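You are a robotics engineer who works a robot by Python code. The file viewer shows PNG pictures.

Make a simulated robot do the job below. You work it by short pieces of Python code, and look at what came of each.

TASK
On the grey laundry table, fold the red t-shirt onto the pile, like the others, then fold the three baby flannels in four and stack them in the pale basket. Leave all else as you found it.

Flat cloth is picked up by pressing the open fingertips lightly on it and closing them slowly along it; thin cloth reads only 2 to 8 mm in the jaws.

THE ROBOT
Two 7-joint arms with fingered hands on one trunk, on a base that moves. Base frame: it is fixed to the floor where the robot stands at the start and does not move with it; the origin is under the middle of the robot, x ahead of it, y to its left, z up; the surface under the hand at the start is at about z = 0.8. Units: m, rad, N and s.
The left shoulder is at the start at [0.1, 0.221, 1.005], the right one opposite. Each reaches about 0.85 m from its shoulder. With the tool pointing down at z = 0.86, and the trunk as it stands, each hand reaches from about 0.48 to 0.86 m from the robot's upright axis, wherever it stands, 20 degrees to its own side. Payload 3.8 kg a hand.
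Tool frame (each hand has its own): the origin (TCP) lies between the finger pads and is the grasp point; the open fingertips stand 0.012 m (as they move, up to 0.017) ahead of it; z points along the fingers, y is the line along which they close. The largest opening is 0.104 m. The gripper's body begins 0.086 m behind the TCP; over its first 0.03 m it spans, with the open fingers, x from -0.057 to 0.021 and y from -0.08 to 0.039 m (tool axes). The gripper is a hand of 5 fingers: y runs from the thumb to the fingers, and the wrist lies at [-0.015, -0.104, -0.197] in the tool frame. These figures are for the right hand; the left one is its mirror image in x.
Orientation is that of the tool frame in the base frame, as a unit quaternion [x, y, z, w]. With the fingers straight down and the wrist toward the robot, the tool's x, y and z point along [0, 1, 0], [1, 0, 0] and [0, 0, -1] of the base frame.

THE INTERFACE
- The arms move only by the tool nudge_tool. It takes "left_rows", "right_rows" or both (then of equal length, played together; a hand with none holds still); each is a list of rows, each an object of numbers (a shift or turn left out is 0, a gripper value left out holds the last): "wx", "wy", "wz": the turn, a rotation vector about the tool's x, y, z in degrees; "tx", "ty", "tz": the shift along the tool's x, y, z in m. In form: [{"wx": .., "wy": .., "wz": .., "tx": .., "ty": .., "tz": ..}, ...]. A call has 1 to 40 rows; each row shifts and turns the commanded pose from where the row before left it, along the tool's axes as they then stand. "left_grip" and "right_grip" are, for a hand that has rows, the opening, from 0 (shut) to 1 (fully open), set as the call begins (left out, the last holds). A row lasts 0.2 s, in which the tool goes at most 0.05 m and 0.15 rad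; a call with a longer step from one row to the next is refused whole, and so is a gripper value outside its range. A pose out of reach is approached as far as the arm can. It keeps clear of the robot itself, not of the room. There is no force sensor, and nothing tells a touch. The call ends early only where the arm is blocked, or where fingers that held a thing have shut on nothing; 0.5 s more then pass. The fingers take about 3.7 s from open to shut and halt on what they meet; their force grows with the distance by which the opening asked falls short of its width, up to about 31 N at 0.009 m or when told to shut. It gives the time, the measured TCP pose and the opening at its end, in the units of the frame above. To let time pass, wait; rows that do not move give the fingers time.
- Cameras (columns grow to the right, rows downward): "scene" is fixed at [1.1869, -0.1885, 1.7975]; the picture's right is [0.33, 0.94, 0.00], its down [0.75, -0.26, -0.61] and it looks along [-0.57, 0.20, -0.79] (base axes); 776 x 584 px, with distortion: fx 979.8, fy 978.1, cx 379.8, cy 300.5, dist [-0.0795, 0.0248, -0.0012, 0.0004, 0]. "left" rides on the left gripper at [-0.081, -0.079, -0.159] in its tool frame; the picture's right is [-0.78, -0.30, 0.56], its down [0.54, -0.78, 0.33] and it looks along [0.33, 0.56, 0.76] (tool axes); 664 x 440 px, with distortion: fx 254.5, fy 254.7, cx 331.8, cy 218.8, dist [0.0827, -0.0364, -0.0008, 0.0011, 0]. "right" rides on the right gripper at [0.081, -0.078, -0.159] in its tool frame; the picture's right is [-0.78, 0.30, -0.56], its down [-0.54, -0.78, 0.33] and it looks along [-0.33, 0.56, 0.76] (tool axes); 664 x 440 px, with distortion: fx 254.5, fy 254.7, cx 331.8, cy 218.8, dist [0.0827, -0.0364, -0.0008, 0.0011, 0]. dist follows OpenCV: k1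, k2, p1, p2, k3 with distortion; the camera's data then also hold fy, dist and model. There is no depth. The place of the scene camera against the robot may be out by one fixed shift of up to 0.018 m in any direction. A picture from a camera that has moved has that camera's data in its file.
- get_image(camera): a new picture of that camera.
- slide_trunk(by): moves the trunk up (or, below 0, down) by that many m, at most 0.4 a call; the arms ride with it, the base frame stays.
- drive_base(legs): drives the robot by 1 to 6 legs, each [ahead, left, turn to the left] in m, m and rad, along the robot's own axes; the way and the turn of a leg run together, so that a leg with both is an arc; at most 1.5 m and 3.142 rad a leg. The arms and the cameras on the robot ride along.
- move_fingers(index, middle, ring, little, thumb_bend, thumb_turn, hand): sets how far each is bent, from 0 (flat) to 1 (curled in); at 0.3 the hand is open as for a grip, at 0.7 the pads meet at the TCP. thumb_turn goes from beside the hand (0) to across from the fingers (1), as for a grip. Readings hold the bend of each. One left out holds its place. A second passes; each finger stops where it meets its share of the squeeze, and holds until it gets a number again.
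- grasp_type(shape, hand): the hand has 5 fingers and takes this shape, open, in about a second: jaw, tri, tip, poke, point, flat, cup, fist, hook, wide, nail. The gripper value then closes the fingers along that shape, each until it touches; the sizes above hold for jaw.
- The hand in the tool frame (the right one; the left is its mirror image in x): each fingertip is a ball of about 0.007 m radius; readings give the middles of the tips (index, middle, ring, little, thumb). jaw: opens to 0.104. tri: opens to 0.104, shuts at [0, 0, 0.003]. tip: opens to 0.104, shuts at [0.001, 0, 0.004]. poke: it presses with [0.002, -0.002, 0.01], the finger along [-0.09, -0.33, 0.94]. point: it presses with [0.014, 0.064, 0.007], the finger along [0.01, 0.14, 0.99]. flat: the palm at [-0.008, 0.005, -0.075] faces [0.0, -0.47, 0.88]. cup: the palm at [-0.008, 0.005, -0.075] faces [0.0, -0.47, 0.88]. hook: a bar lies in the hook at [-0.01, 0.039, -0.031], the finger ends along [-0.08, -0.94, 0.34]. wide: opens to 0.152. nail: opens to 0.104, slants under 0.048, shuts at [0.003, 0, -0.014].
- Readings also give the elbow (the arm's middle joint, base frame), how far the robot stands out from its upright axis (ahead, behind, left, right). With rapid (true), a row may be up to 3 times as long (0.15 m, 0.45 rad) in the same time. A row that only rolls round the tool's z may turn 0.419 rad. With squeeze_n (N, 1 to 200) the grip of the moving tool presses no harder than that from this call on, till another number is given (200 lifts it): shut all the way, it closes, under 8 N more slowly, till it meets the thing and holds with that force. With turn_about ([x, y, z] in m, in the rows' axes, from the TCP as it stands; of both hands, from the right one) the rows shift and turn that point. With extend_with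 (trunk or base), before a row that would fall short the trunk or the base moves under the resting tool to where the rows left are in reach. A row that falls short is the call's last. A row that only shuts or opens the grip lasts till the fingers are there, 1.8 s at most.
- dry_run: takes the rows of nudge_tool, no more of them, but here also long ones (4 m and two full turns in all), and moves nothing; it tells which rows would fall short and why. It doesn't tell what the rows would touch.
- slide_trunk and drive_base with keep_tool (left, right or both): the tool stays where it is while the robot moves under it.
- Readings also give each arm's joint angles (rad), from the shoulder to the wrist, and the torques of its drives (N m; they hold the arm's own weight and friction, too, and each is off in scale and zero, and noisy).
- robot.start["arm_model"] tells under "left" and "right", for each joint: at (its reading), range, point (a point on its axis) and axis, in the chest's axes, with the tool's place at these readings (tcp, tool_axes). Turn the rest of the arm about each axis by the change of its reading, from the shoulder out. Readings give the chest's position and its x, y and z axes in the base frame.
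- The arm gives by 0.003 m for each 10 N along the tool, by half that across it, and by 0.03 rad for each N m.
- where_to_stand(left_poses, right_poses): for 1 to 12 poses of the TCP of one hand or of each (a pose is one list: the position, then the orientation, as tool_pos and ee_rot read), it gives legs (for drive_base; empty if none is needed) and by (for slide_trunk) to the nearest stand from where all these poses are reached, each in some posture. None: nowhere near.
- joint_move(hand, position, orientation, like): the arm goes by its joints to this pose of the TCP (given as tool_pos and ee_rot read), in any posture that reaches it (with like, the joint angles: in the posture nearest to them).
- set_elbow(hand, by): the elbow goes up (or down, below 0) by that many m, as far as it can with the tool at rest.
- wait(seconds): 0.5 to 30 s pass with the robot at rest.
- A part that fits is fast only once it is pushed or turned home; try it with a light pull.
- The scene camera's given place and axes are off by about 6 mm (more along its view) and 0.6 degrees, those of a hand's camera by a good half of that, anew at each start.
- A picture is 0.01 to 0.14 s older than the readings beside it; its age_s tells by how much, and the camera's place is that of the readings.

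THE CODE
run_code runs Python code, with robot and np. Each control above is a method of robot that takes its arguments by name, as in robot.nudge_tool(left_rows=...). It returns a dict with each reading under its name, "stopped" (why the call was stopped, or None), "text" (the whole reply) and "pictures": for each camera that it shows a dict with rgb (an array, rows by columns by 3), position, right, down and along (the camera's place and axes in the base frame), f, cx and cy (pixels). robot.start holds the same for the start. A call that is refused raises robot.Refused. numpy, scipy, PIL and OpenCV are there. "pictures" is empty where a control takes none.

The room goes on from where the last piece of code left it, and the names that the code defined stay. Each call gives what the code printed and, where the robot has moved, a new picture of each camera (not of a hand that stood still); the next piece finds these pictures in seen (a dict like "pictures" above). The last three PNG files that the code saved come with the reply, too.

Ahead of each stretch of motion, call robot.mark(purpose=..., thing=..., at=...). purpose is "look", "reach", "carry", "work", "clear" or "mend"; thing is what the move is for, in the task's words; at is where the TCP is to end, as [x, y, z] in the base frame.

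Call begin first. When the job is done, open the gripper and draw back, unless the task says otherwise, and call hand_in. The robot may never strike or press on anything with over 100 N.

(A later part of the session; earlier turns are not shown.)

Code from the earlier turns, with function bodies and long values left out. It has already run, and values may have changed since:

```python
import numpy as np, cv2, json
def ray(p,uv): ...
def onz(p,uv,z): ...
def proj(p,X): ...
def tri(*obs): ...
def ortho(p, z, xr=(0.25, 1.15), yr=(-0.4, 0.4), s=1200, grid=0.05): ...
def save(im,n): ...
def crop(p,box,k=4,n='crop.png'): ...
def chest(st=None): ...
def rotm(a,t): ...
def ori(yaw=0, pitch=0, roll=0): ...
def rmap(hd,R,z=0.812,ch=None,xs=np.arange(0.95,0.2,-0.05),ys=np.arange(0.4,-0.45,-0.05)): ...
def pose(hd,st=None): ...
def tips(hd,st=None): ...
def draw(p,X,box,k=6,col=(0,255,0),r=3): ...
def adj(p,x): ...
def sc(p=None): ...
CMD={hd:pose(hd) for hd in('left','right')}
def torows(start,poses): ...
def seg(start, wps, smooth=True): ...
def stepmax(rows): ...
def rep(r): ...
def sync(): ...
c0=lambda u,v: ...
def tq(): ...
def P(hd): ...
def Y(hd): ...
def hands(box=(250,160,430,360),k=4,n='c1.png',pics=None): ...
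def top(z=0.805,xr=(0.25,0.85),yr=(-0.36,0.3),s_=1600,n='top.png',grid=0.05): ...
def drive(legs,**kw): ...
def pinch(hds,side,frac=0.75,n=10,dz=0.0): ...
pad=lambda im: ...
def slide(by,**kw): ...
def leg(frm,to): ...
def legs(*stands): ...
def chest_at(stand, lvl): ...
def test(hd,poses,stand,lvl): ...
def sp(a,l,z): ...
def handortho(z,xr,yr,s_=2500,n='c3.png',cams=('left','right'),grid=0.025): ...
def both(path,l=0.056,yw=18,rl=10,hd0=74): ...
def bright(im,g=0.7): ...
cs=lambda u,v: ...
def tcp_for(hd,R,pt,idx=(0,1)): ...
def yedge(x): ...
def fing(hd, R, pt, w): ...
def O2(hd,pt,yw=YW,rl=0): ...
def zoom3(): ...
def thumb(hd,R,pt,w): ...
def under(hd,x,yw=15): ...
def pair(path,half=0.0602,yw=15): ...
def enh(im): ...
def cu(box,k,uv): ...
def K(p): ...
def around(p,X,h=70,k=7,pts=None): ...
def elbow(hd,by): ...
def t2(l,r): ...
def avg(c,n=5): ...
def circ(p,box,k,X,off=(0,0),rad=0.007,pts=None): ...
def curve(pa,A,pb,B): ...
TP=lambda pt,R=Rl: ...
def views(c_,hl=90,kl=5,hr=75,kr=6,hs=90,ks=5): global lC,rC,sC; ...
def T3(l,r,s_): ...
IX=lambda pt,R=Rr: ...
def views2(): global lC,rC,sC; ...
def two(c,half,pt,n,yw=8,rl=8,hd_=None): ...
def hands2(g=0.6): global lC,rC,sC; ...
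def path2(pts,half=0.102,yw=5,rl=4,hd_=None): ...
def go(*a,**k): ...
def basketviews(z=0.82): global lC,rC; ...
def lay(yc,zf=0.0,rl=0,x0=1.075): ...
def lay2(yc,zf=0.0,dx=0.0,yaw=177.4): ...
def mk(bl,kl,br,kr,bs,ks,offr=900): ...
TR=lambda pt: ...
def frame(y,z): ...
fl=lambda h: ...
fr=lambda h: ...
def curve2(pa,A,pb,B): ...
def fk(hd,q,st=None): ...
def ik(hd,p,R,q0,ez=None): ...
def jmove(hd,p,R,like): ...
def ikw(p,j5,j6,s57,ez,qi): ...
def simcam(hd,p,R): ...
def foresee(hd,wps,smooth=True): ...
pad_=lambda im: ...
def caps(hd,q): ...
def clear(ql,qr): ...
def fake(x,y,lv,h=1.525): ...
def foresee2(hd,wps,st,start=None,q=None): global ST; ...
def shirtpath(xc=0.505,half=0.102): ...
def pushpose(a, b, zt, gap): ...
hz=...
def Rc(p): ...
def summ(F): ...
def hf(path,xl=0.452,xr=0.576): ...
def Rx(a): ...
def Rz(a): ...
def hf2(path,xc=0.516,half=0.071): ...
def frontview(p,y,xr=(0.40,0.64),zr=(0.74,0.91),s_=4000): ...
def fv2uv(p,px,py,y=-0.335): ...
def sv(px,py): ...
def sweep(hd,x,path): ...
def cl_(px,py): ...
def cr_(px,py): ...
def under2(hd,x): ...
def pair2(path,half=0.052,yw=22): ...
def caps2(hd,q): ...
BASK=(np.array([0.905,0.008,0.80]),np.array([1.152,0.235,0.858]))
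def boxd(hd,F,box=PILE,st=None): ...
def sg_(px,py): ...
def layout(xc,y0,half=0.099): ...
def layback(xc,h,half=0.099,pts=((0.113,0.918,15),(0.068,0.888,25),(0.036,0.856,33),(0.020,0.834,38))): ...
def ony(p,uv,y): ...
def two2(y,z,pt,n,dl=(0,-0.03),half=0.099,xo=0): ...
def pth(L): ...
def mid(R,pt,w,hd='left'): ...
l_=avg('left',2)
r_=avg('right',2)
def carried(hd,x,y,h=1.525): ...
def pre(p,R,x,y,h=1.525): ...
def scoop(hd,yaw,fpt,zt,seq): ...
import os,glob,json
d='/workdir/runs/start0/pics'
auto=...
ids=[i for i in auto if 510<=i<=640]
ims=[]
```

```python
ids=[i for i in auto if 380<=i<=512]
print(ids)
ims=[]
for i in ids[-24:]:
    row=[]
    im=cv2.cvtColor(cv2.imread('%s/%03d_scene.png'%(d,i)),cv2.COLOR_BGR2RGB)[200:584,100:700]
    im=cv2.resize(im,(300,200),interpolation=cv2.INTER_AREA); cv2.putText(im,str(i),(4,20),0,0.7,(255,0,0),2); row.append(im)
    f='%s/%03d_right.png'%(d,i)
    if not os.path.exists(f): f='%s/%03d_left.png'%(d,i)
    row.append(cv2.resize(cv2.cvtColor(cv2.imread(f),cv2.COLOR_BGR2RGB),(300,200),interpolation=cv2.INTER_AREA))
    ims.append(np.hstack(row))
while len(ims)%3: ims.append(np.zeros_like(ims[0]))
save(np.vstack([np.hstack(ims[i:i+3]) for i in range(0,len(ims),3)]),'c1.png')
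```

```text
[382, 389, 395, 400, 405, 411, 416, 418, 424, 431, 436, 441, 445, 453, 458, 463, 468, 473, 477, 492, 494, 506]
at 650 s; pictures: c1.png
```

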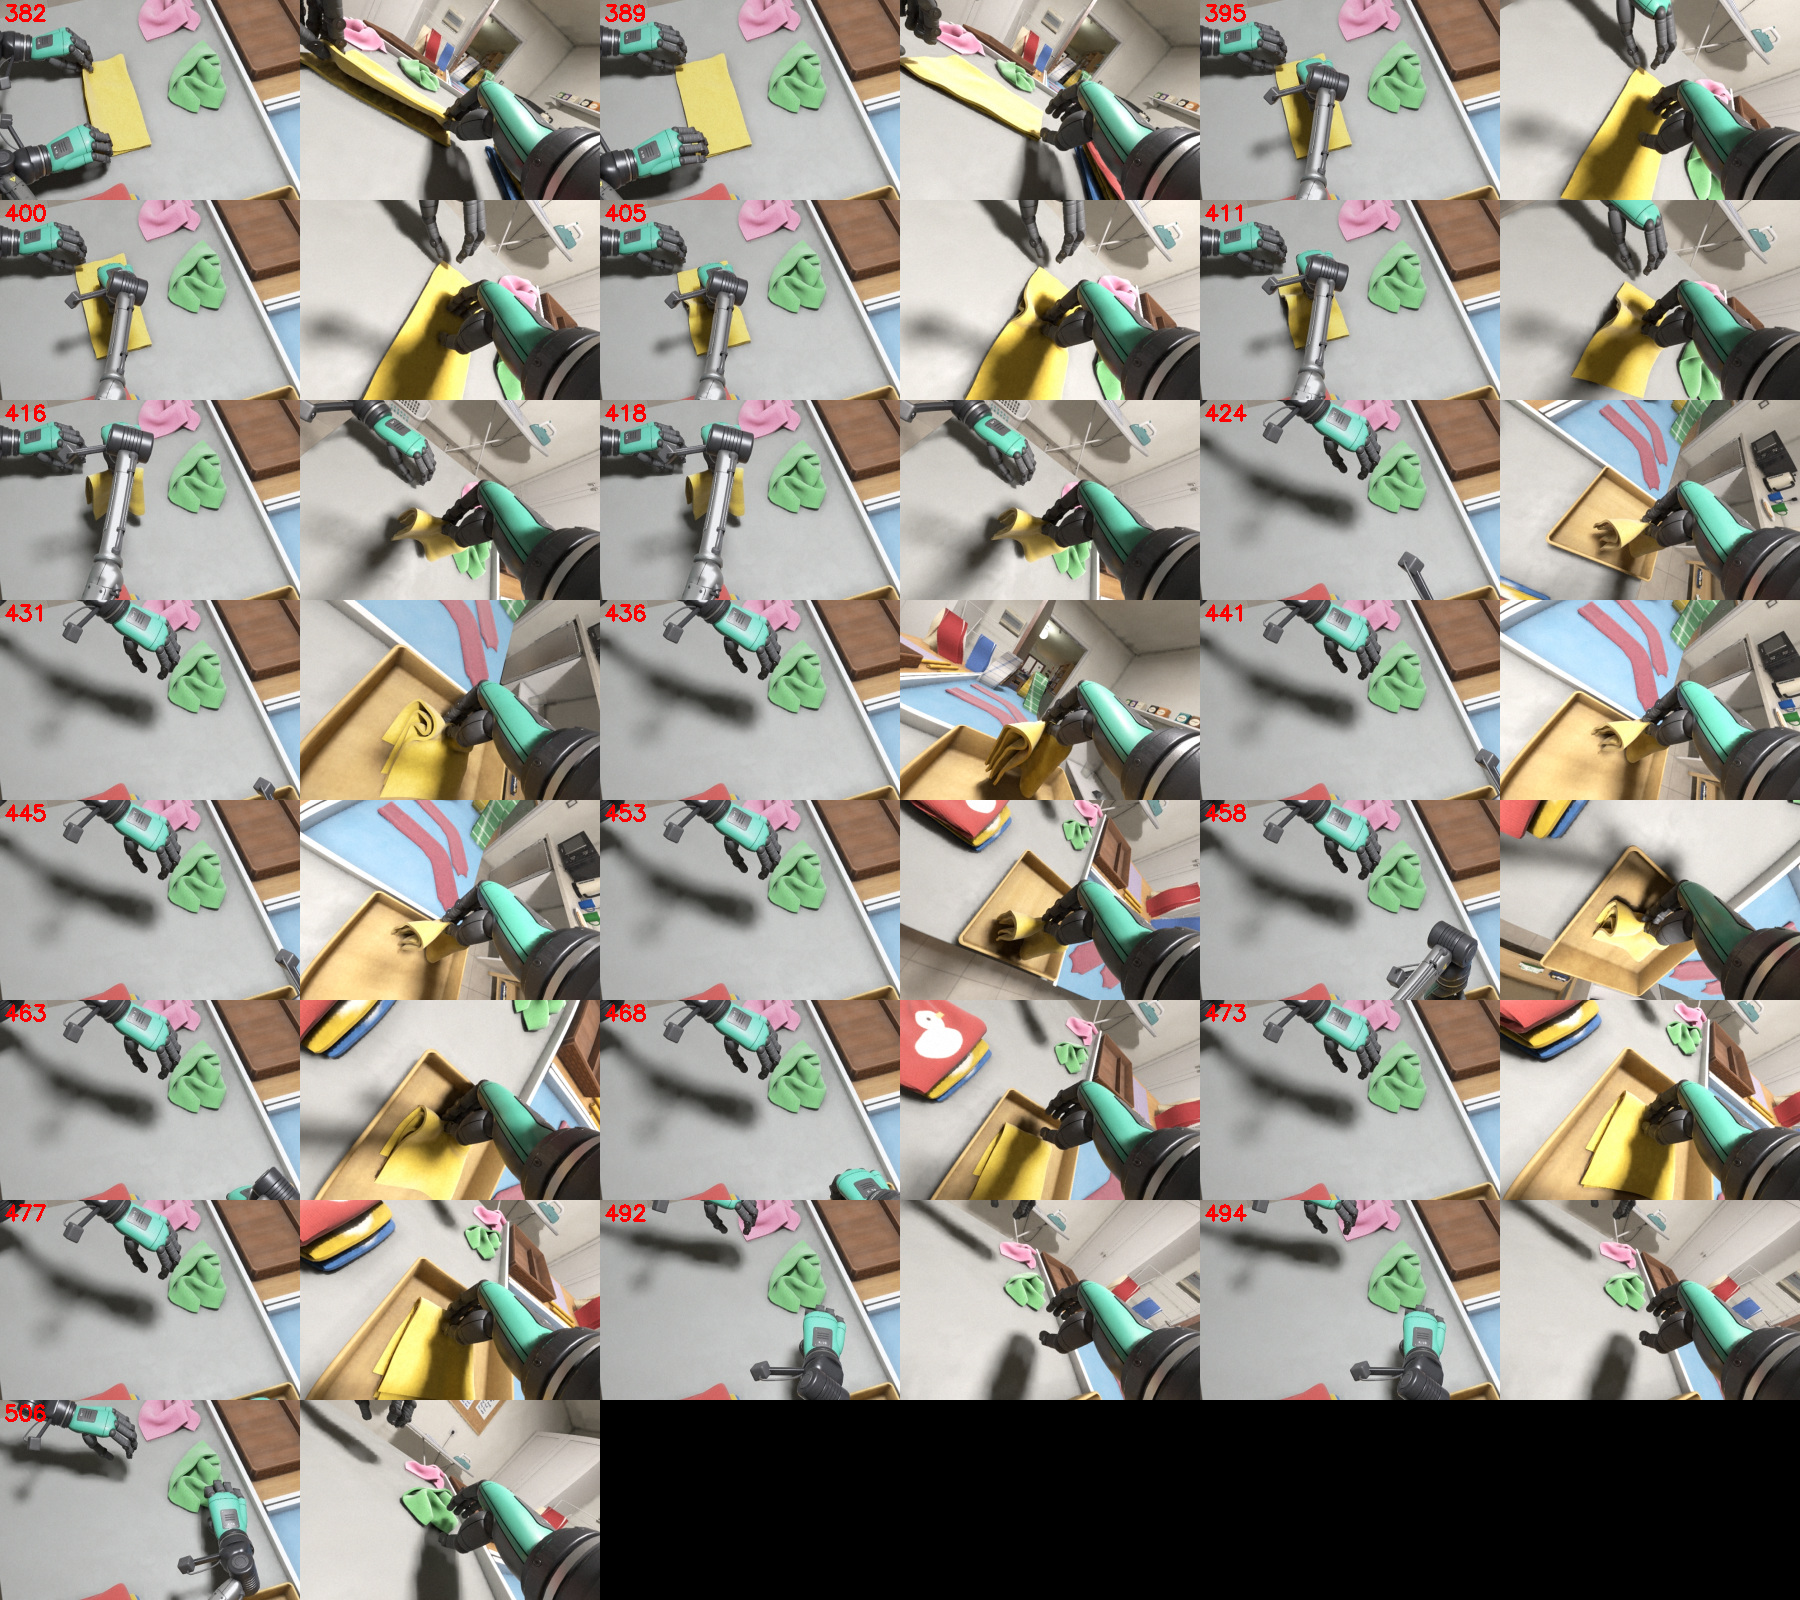

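```python
ims=[]
for i in [400,405,411,416,424,431,436,441,453,458,463,468]:
    im=cv2.cvtColor(cv2.imread('%s/%03d_right.png'%(d,i)),cv2.COLOR_BGR2RGB)[160:440,120:420]
    im=bright(cv2.resize(im,(450,420),interpolation=cv2.INTER_CUBIC),0.75); cv2.putText(im,str(i),(4,20),0,0.7,(255,0,0),2); ims.append(im)
    j=json.load(open('%s/%03d_right.json'%(d,i)))
    if i==400: print(j.keys())
    try:
        A=np.array([j['right'],j['down'],j['along']]).T; B=np.array([[-0.78,0.30,-0.56],[-0.54,-0.78,0.33],[-0.33,0.56,0.76]]).T
        R=A@np.linalg.inv(B); p=np.array(j['position'])-R@[0.081,-0.078,-0.159]
        print(i,np.round(p,3),'yaw %.0f pitch %.0f'%(np.degrees(np.arctan2(R[1,1],R[0,1])),np.degrees(np.arcsin(R[2,1]))))
    except Exception as e: print(e)
save(np.vstack([np.hstack(ims[i:i+4]) for i in range(0,len(ims),4)]),'c1.png')
```

```text
dict_keys(['position', 'right', 'down', 'along', 'f', 'cx', 'cy', 'fy', 'dist', 'model', 'age_s'])
400 [ 0.591 -0.049  0.821] yaw 176 pitch 0
405 [ 0.591 -0.049  0.822] yaw 176 pitch 0
411 [ 0.591 -0.049  0.867] yaw 176 pitch 0
416 [ 0.608 -0.04   0.969] yaw 172 pitch 0
424 [1.027 0.082 0.994] yaw 87 pitch 0
431 [1.038 0.175 0.843] yaw 87 pitch -6
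436 [1.038 0.169 0.964] yaw 87 pitch 50
441 [1.041 0.206 0.947] yaw 87 pitch 0
453 [1.076 0.101 0.946] yaw 177 pitch -6
458 [0.982 0.104 0.863] yaw 176 pitch -51
463 [0.967 0.105 0.835] yaw 177 pitch -25
468 [0.95  0.094 0.927] yaw 177 pitch -2
at 650 s; pictures: c1.png
```

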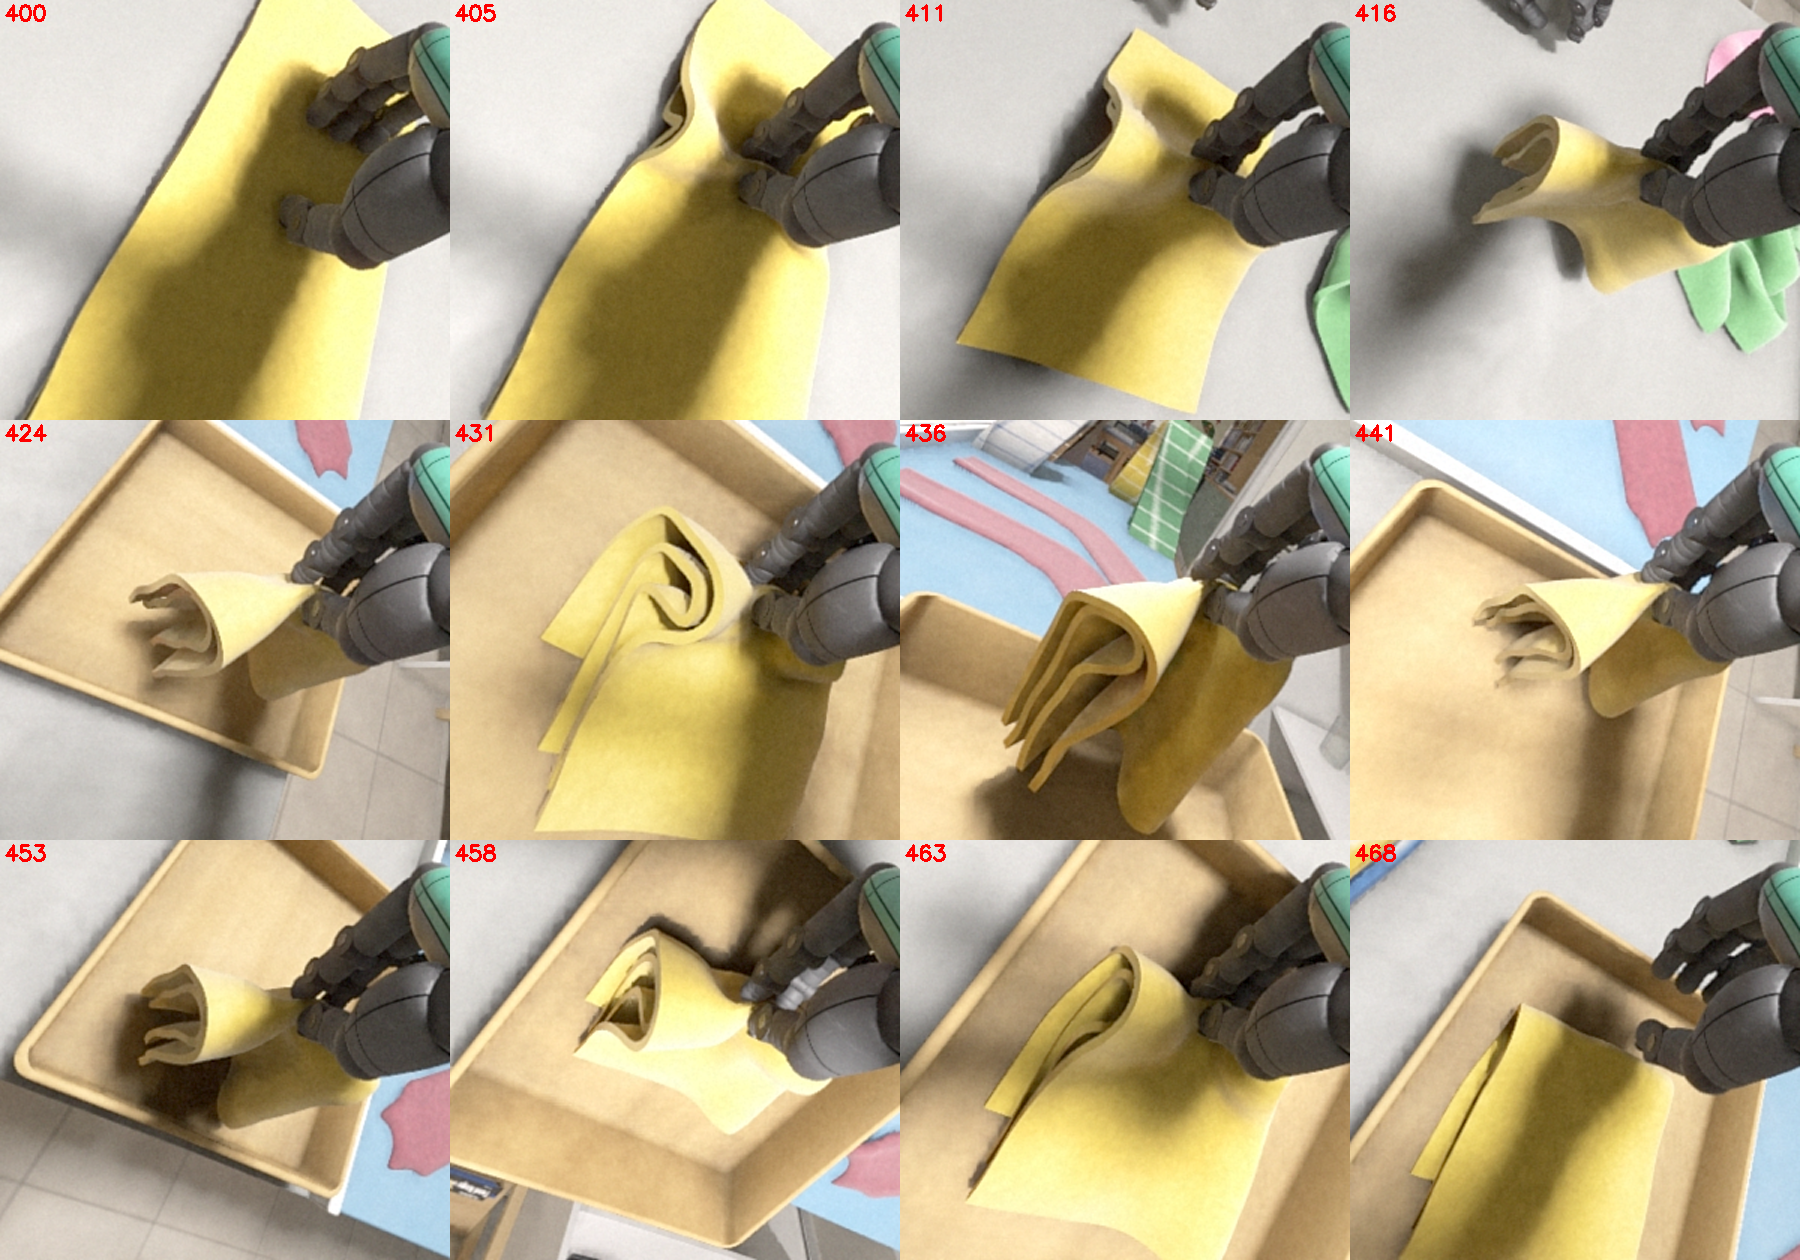

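```python
robot.mark(purpose='mend',thing='green flannel (only one layer caught)',at=[0.64,-0.028,0.85])
r=go(right=[(np.array([0.629,-0.028,0.840]),ori(180,12),4)])
r=go(right=[(np.array([0.633,-0.028,0.843]),ori(180,10),4),(np.array([0.625,-0.028,0.862]),ori(179,5),3),(np.array([0.56,-0.026,0.868]),ori(178,1),4),(np.array([0.535,-0.025,0.858]),ori(178,0),3)],rg=0.385)
print(tips('right'))
handortho(0.811,(0.36,0.72),(-0.14,0.08),2600,'c3.png',cams=('left','right','scene'))
```

```text
t 651.3 stopped None base [0.6729, -0.5273, 1.523]
  left [ 0.394 -0.025  0.93 ] dev mm [ 1.   0.9 -0.6] deg [-0.  0.  0.] w 0.0313 [0.58, 0.58, 0.58, 0.58, 0.57, 1.0]
  right [ 0.63  -0.026  0.839] dev mm [ 1.1  1.7 -0.9] deg [-0.1  0.   0.3] w 0.0 [0.68, 0.71, 0.72, 0.72, 0.69, 1.0]
t 654.5 stopped None base [0.6729, -0.5273, 1.523]
  left [ 0.393 -0.025  0.93 ] dev mm [ 0.7  0.9 -0.7] deg [-0.  0.  0.] w 0.0313 [0.58, 0.58, 0.58, 0.58, 0.57, 1.0]
  right [ 0.536 -0.024  0.857] dev mm [ 0.9  0.9 -1. ] deg [-0.1 -0.2 -0.1] w 0.0398 [0.54, 0.55, 0.55, 0.55, 0.55, 1.0]
[[ 0.509 -0.03   0.853]
 [ 0.509 -0.012  0.852]
 [ 0.51   0.005  0.857]
 [ 0.507  0.02   0.87 ]
 [ 0.564 -0.025  0.854]]
at 655 s; pictures: scene, right, c3.png
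```

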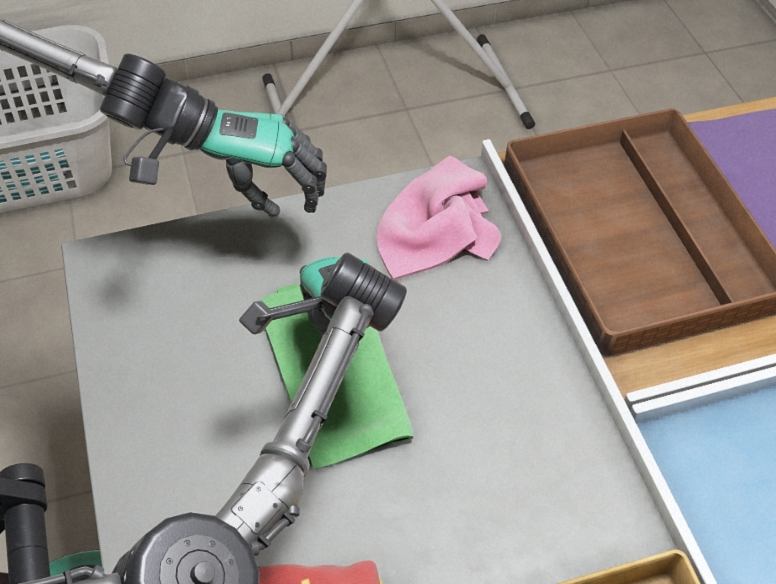

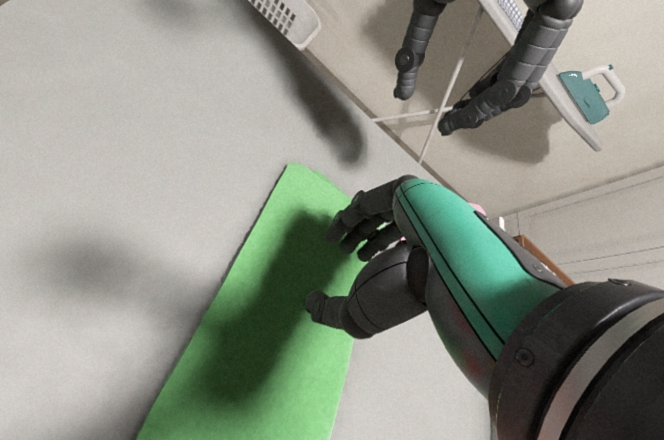

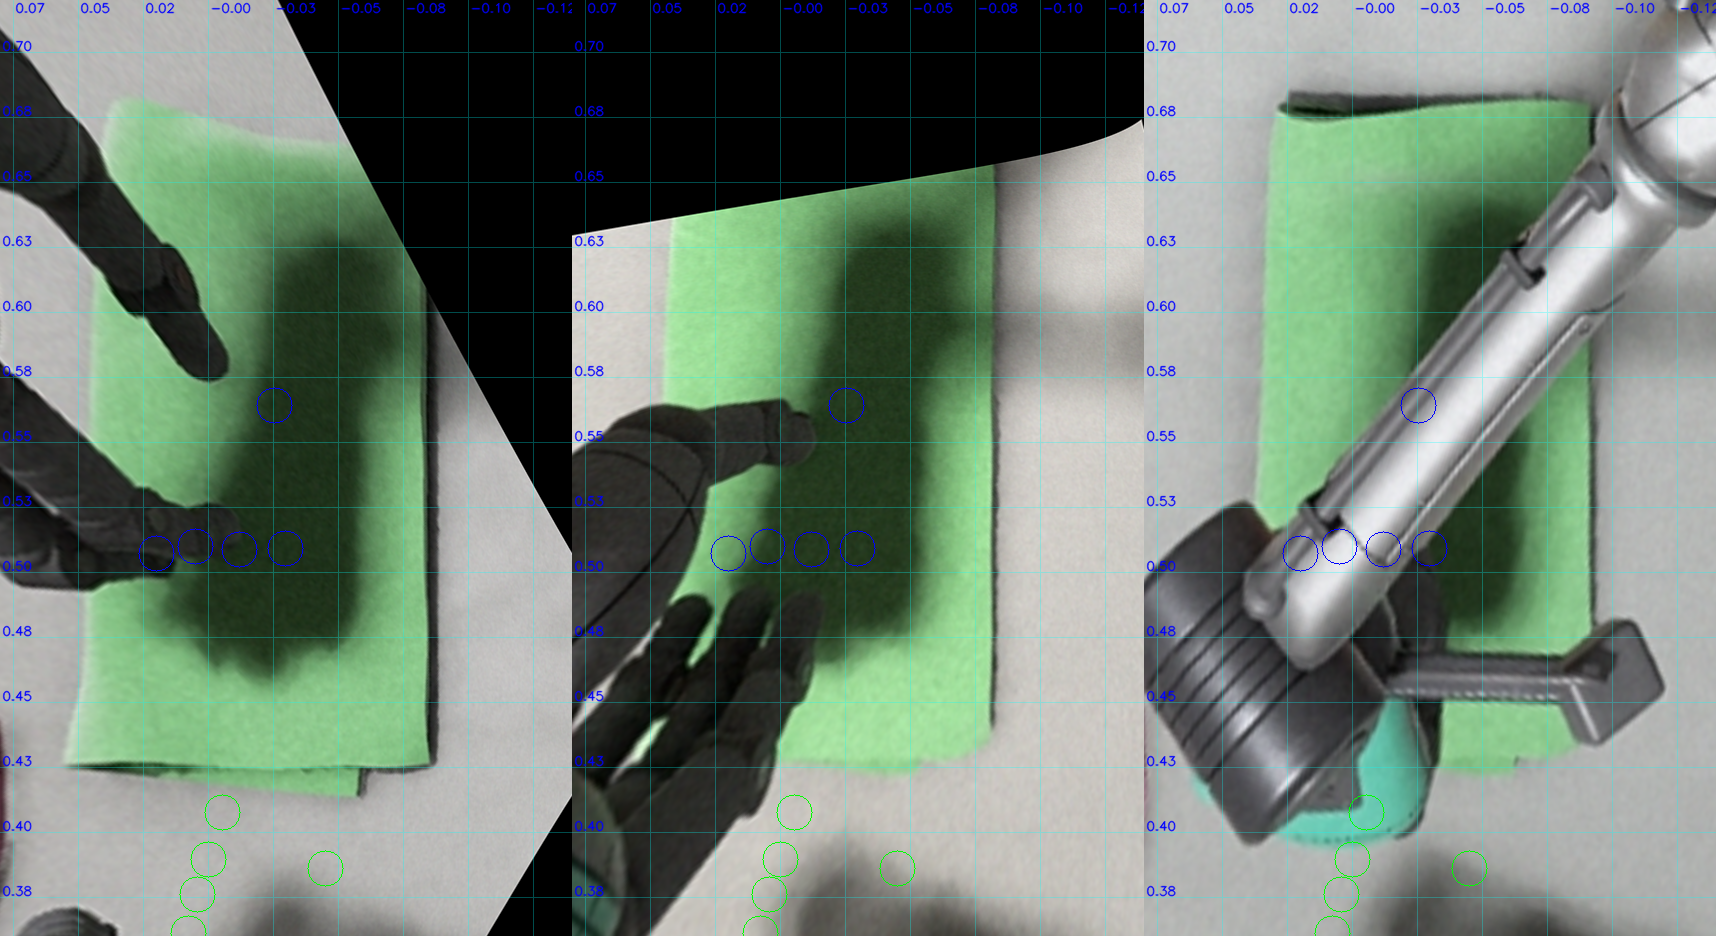

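```python
robot.mark(purpose='reach',thing='green flannel (middle of the strip)',at=[0.542,-0.02,0.818])
Rg=ori(178.5,0)
r=go(right=[(np.array([0.542,-0.02,0.83]),Rg,3),(np.array([0.542,-0.02,0.8175]),Rg,3)])
print(tips('right'))
r=go(right=[(CMD['right'][0],None,11)],rg=0)
print(tips('right'))
hz(bl=(400,0,664,220),br=(164,150,398,370),k=4)
```

```text
t 656.0 stopped None base [0.673, -0.5273, 1.523]
  left [ 0.394 -0.026  0.931] dev mm [ 1.2  0.4 -0.1] deg [-0.  0.  0.] w 0.0313 [0.58, 0.58, 0.58, 0.58, 0.57, 1.0]
  right [ 0.542 -0.018  0.82 ] dev mm [0.4 1.6 2.9] deg [ 0.2 -0.  -0.1] w 0.04 [0.55, 0.55, 0.55, 0.55, 0.55, 1.0]
[[ 0.515 -0.024  0.817]
 [ 0.515 -0.007  0.816]
 [ 0.516  0.01   0.82 ]
 [ 0.513  0.025  0.834]
 [ 0.57  -0.019  0.818]]
t 660.3 stopped None base [0.6729, -0.5273, 1.523]
  left [ 0.393 -0.026  0.931] dev mm [ 0.8  0.4 -0.1] deg [-0.  0.  0.] w 0.0313 [0.58, 0.58, 0.58, 0.58, 0.57, 1.0]
  right [ 0.541 -0.019  0.822] dev mm [-0.7  1.4  4. ] deg [ 0.2 -0.  -0.1] w 0.0 [0.7, 0.71, 0.71, 0.72, 0.67, 1.0]
[[ 0.537 -0.024  0.816]
 [ 0.539 -0.007  0.818]
 [ 0.542  0.009  0.82 ]
 [ 0.54   0.024  0.833]
 [ 0.554 -0.02   0.818]]
at 660 s; pictures: scene, right, c1.png
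```

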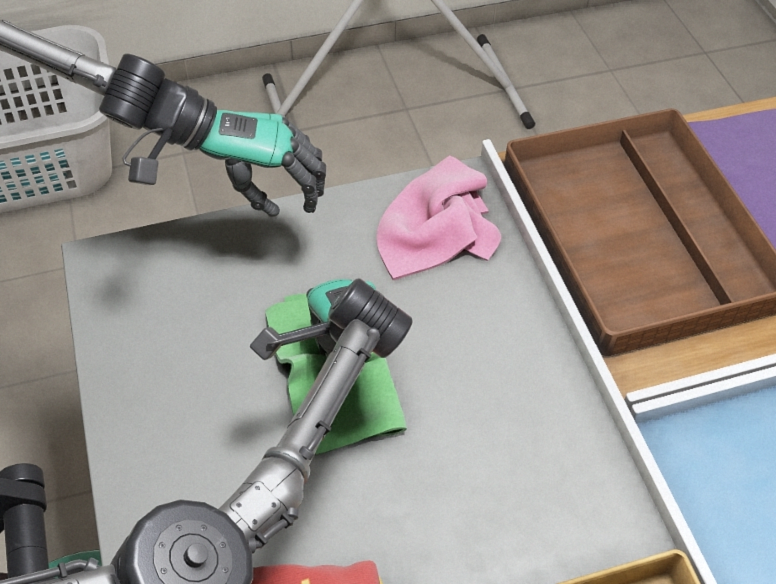

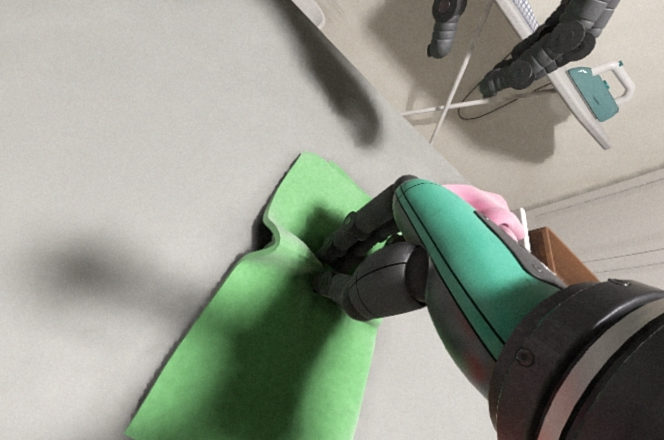

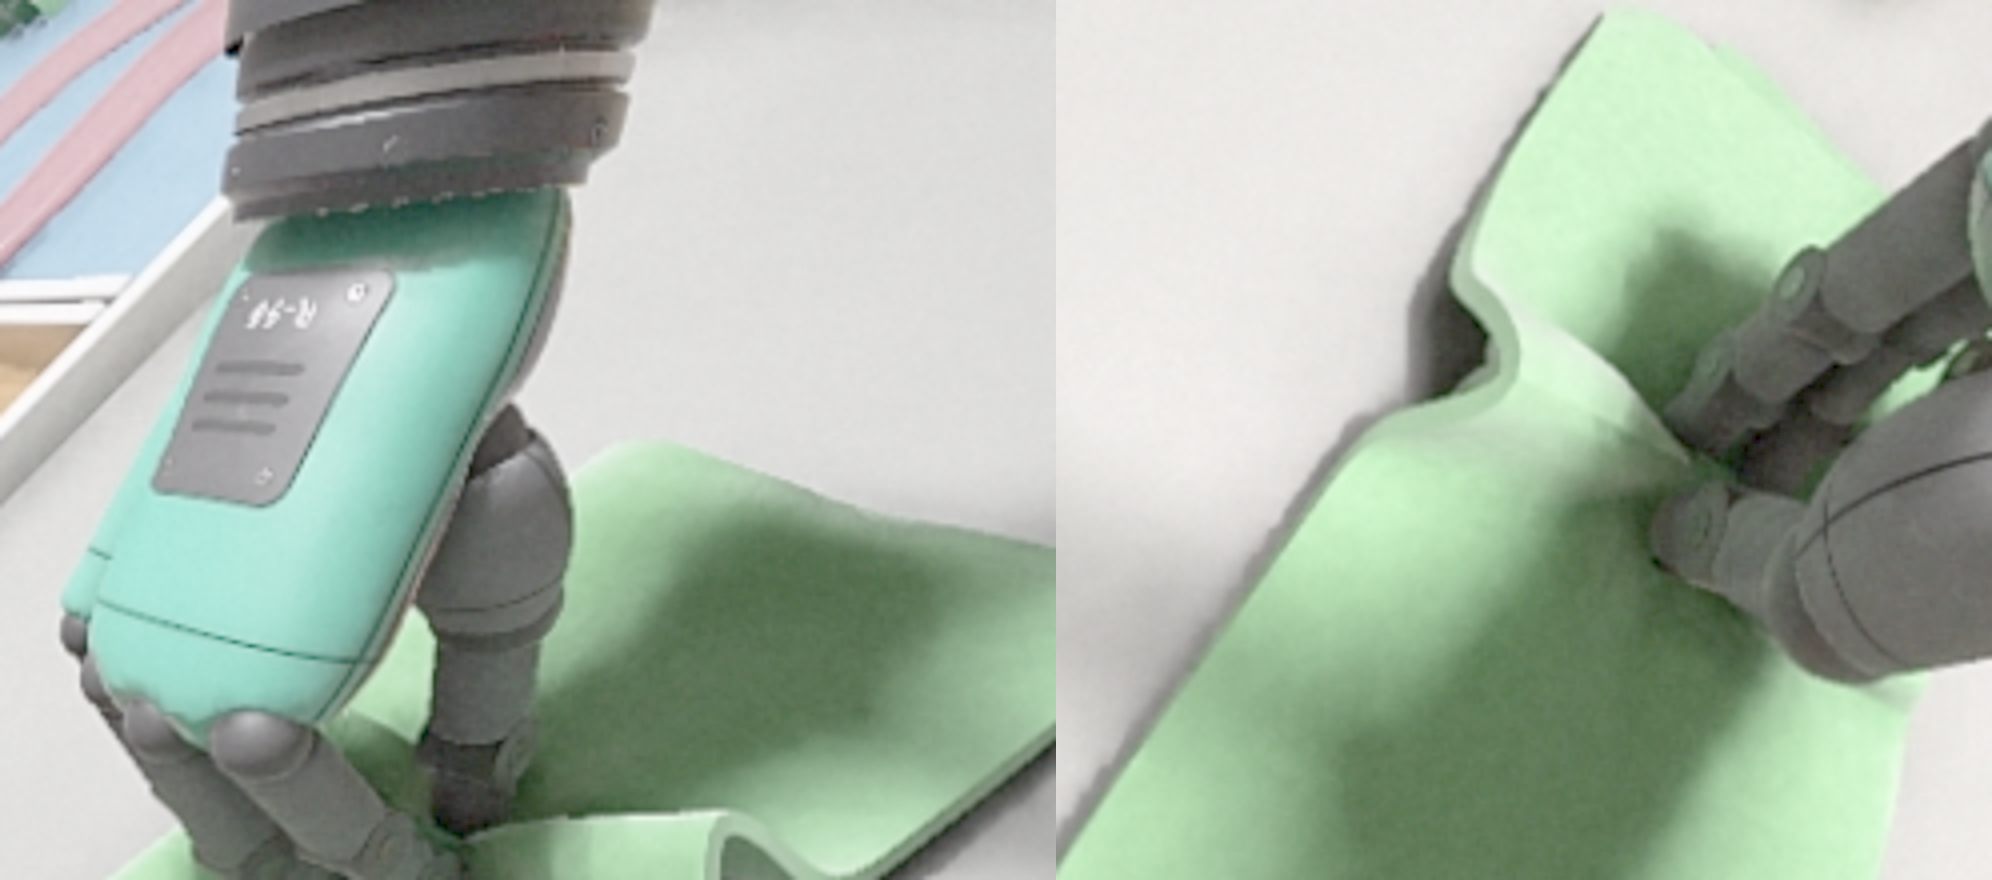

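```python
robot.mark(purpose='work',thing='green flannel (second fold)',at=[0.56,-0.015,0.96])
p0=CMD['right'][0].copy()
r=go(right=[(p0+[0,0,0.012],None,2),(p0+[0,0,0.075],None,5)])
print(tips('right'))
hz(bl=(400,0,664,264),br=(134,130,398,394),k=4)
```

```text
t 662.1 stopped None base [0.6729, -0.5273, 1.523]
  left [ 0.394 -0.025  0.931] dev mm [ 0.9  1.1 -0.5] deg [-0.  0.  0.] w 0.0313 [0.58, 0.58, 0.58, 0.58, 0.57, 1.0]
  right [ 0.543 -0.019  0.892] dev mm [ 1.2  1.2 -0.6] deg [-0.1 -0.1 -0.1] w 0.0 [0.7, 0.71, 0.71, 0.72, 0.67, 1.0]
[[ 0.538 -0.025  0.886]
 [ 0.541 -0.007  0.888]
 [ 0.544  0.009  0.891]
 [ 0.542  0.024  0.904]
 [ 0.556 -0.02   0.889]]
at 662 s; pictures: scene, right
```

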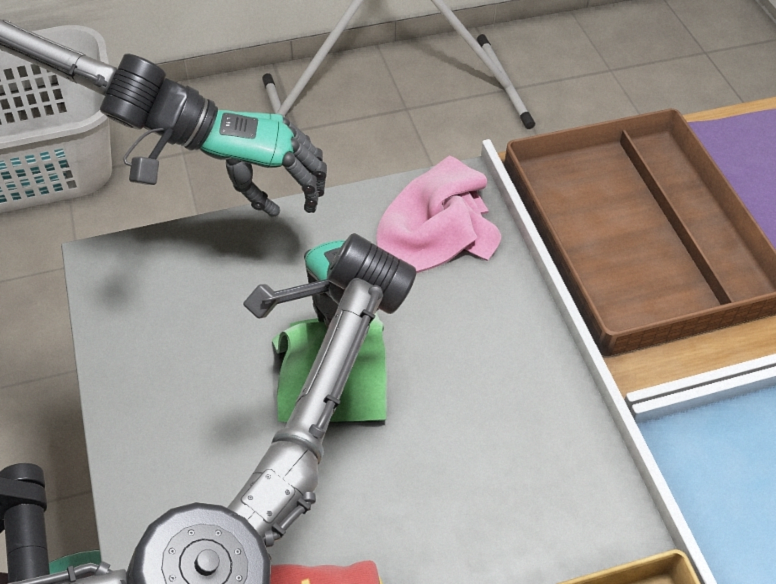

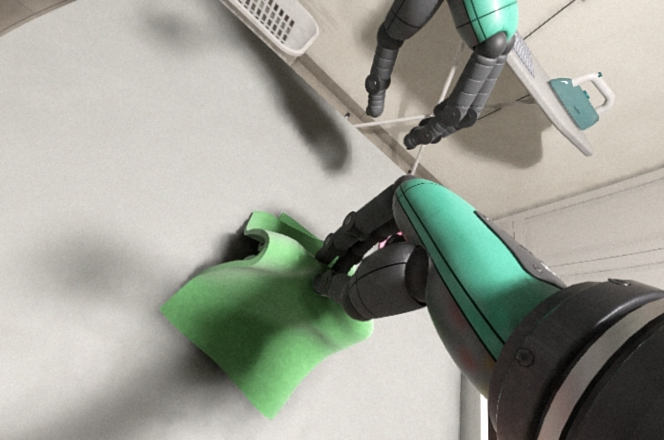

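View /workdir/runs/start0/c1.png

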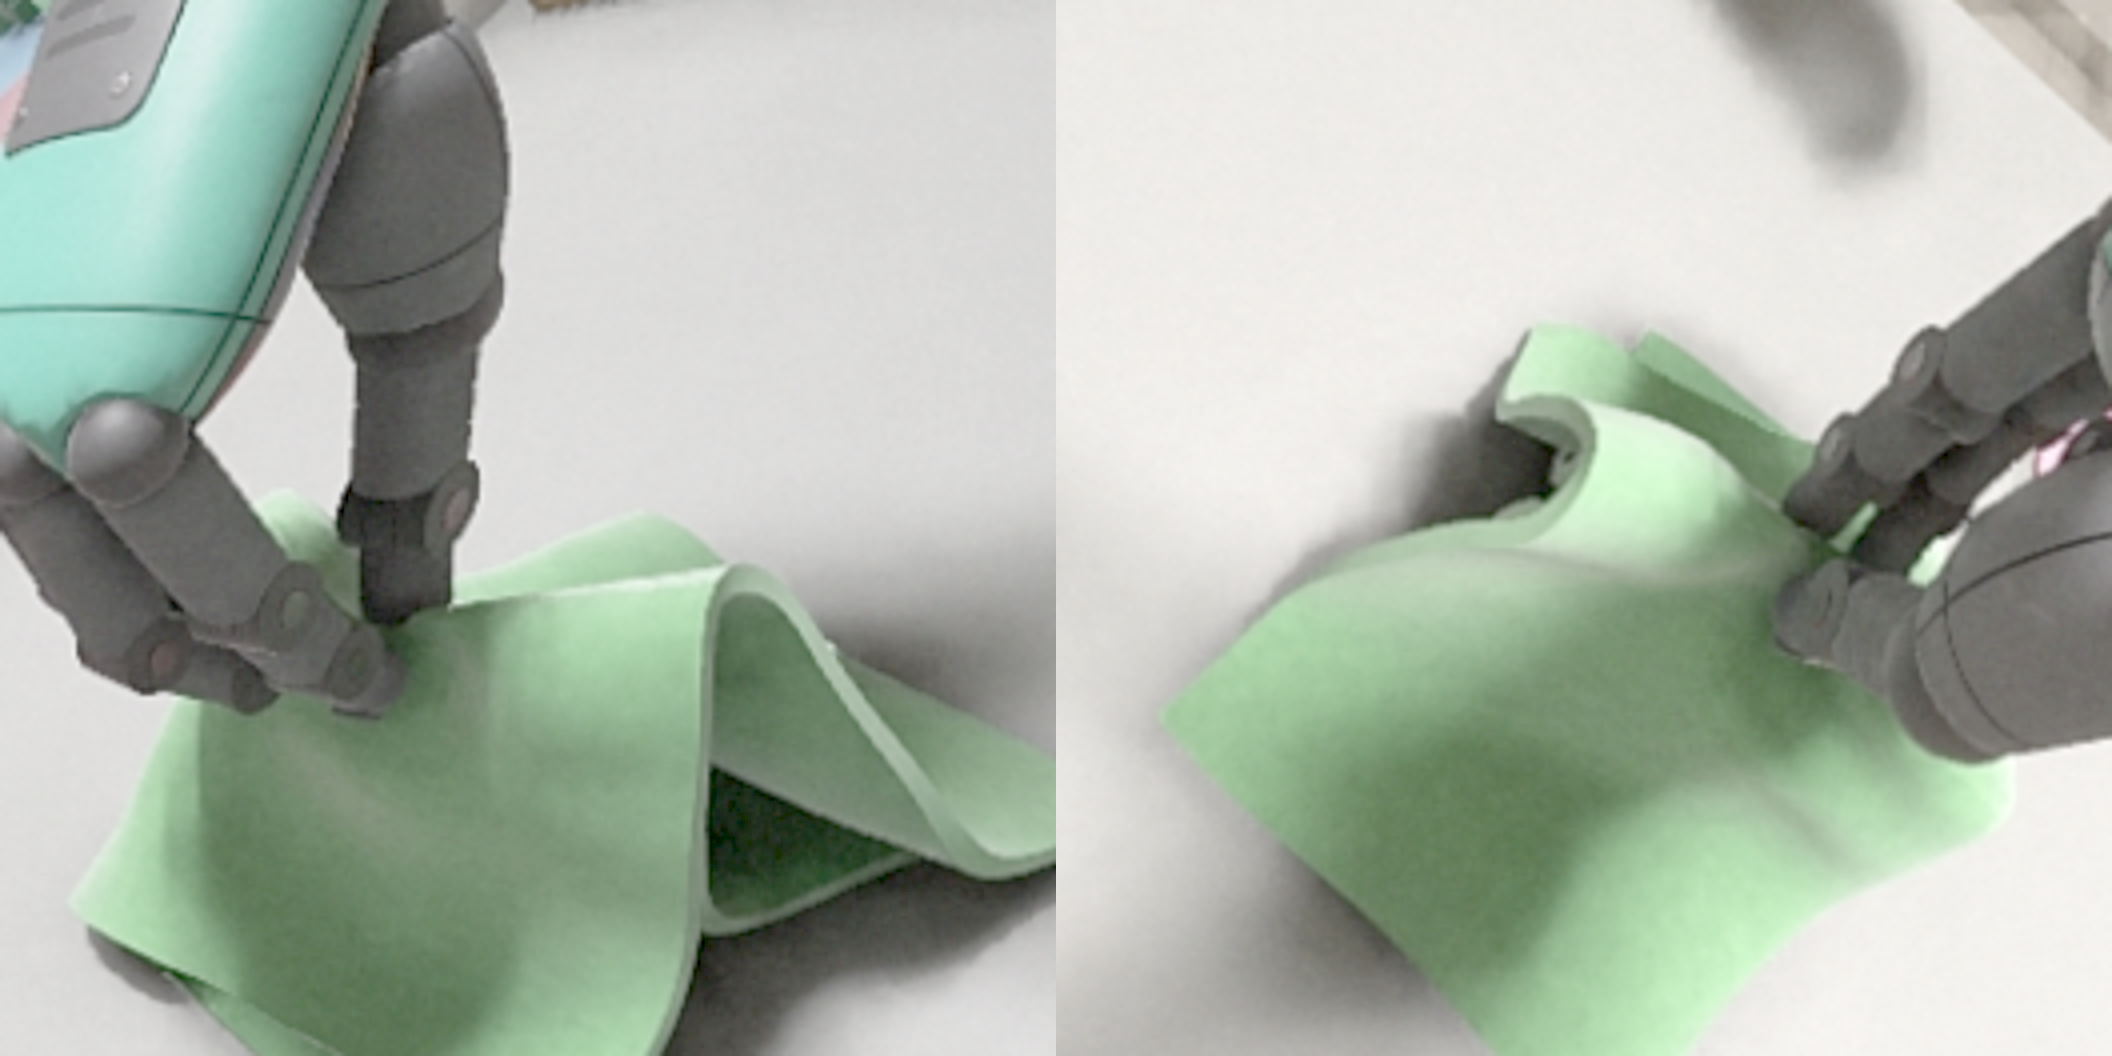

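```python
save(np.hstack([bright(l_['rgb'],0.7),bright(crop(r_,(200,190,310,300),4,None),0.55)]),'c4.png')
CW=[(np.array([0.56,-0.015,0.965]),ori(172,2),5),(np.array([0.68,0.03,1.005]),ori(150,8),6),(np.array([0.86,0.10,1.01]),ori(115,18),7),(np.array([1.0,0.155,1.0]),ori(90,28),7),(np.array([1.015,0.17,0.985]),ori(87.4,30),3)]
LW=[(np.array([1.014,0.165,0.955]),ori(87.4,32),3),(np.array([1.013,0.125,0.91]),ori(87.4,36),4),(np.array([1.011,0.09,0.88]),ori(87.4,38),4),(np.array([1.01,0.062,0.868]),ori(87.4,38),3)]
F=foresee('right',CW+LW); n=sum(w[2] for w in CW)
print(summ(F[:n]),boxd('right',F[:n]),summ(F[n:]),boxd('right',F[n:]),boxd('right',F[n:],BASK))
print(np.round(F[::3],2))
go(right=CW,dry=True);
```

```text
ez 1.122 err 0.000 q4max 1.62 q6 -1.02..-0.57 q1 1.20..1.47 0.162 ez 1.050 err 0.000 q4max 1.71 q6 -0.55..-0.48 q1 0.48..1.17 0.034 0.033
[[ 0.9  -0.22  1.12  0.    1.38  0.06 -1.43  1.08  1.66 -1.01 -0.69]
 [ 0.92 -0.22  1.14  0.    1.44  0.14 -1.4   1.19  1.65 -1.02 -0.56]
 [ 0.96 -0.22  1.15  0.    1.47  0.28 -1.39  1.35  1.6  -0.97 -0.37]
 [ 1.02 -0.24  1.16  0.    1.47  0.48 -1.36  1.48  1.55 -0.92 -0.24]
 [ 1.07 -0.27  1.16  0.    1.45  0.67 -1.35  1.58  1.44 -0.83 -0.05]
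 [ 1.1  -0.3   1.16  0.    1.42  0.83 -1.34  1.62  1.27 -0.73  0.17]
 [ 1.12 -0.32  1.15  0.    1.38  0.92 -1.31  1.61  1.07 -0.67  0.4 ]
 [ 1.13 -0.34  1.15  0.    1.33  0.98 -1.28  1.55  0.88 -0.6   0.58]
 [ 1.13 -0.34  1.13  0.    1.24  0.96 -1.21  1.49  0.59 -0.61  0.85]
 [ 1.12 -0.33  1.12  0.    1.2   0.92 -1.18  1.41  0.47 -0.57  0.92]
 [ 1.12 -0.34  1.1   0.    1.09  0.91 -1.14  1.41  0.3  -0.51  1.04]
 [ 1.13 -0.37  1.08  0.    0.88  0.95 -1.01  1.51  0.01 -0.49  1.25]
 [ 1.13 -0.4   1.06  0.    0.69  0.97 -0.91  1.59 -0.23 -0.48  1.42]
 [ 1.13 -0.42  1.05  0.    0.55  0.99 -0.83  1.65 -0.39 -0.49  1.53]]
{'right_rows': array([0.029, 0.091])}
every row is in reach
right fingertips at the last pose, as now bent (base frame): [[1.01, 0.179, 0.982], [1.027, 0.176, 0.982], [1.043, 0.171, 0.983], [1.057, 0.165, 0.995], [1.015, 0.162, 0.975]]
at 662 s; pictures: scene, c4.png
```

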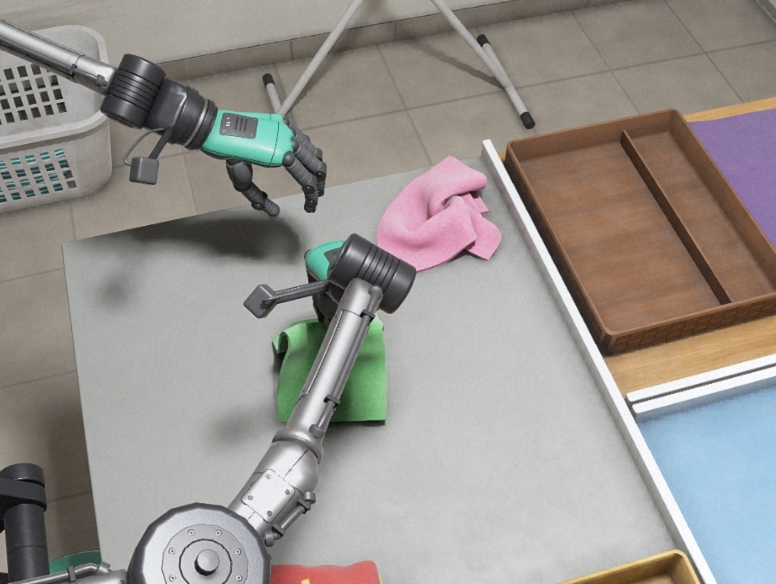

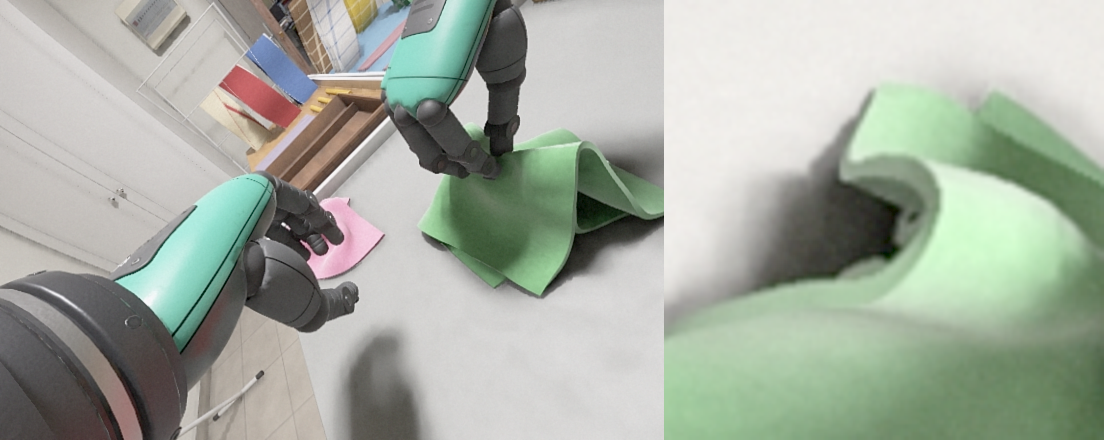

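```python
l_=avg('left',6); s=avg('scene',6)
save(np.hstack([bright(crop(l_,(530,110,664,300),5,None),0.5),bright(crop(s,(250,290,345,448),6,None),0.6)[:950] if False else cv2.resize(bright(crop(s,(250,290,345,448),6,None),0.6),(570,950))]),'c4.png')
for uv in [(580,233),(605,226),(630,216),(583,143),(578,190)]:
    print(uv,[np.round(ony(l_,uv,y)[0],3) for y in (-0.08,-0.06,-0.04,-0.02)])
```

```text
(580, 233) [array([ 0.534, -0.08 ,  0.833]), array([ 0.558, -0.06 ,  0.784]), array([ 0.582, -0.04 ,  0.734]), array([ 0.605, -0.02 ,  0.685])]
(605, 226) [array([ 0.556, -0.08 ,  0.813]), array([ 0.585, -0.06 ,  0.76 ]), array([ 0.614, -0.04 ,  0.706]), array([ 0.642, -0.02 ,  0.652])]
(630, 216) [array([ 0.581, -0.08 ,  0.795]), array([ 0.616, -0.06 ,  0.737]), array([ 0.65 , -0.04 ,  0.679]), array([ 0.684, -0.02 ,  0.621])]
(583, 143) [array([ 0.547, -0.08 ,  0.911]), array([ 0.574, -0.06 ,  0.879]), array([ 0.6  , -0.04 ,  0.846]), array([ 0.627, -0.02 ,  0.814])]
(578, 190) [array([ 0.539, -0.08 ,  0.878]), array([ 0.563, -0.06 ,  0.839]), array([ 0.588, -0.04 ,  0.799]), array([ 0.613, -0.02 ,  0.759])]
at 662 s; pictures: c4.png
```

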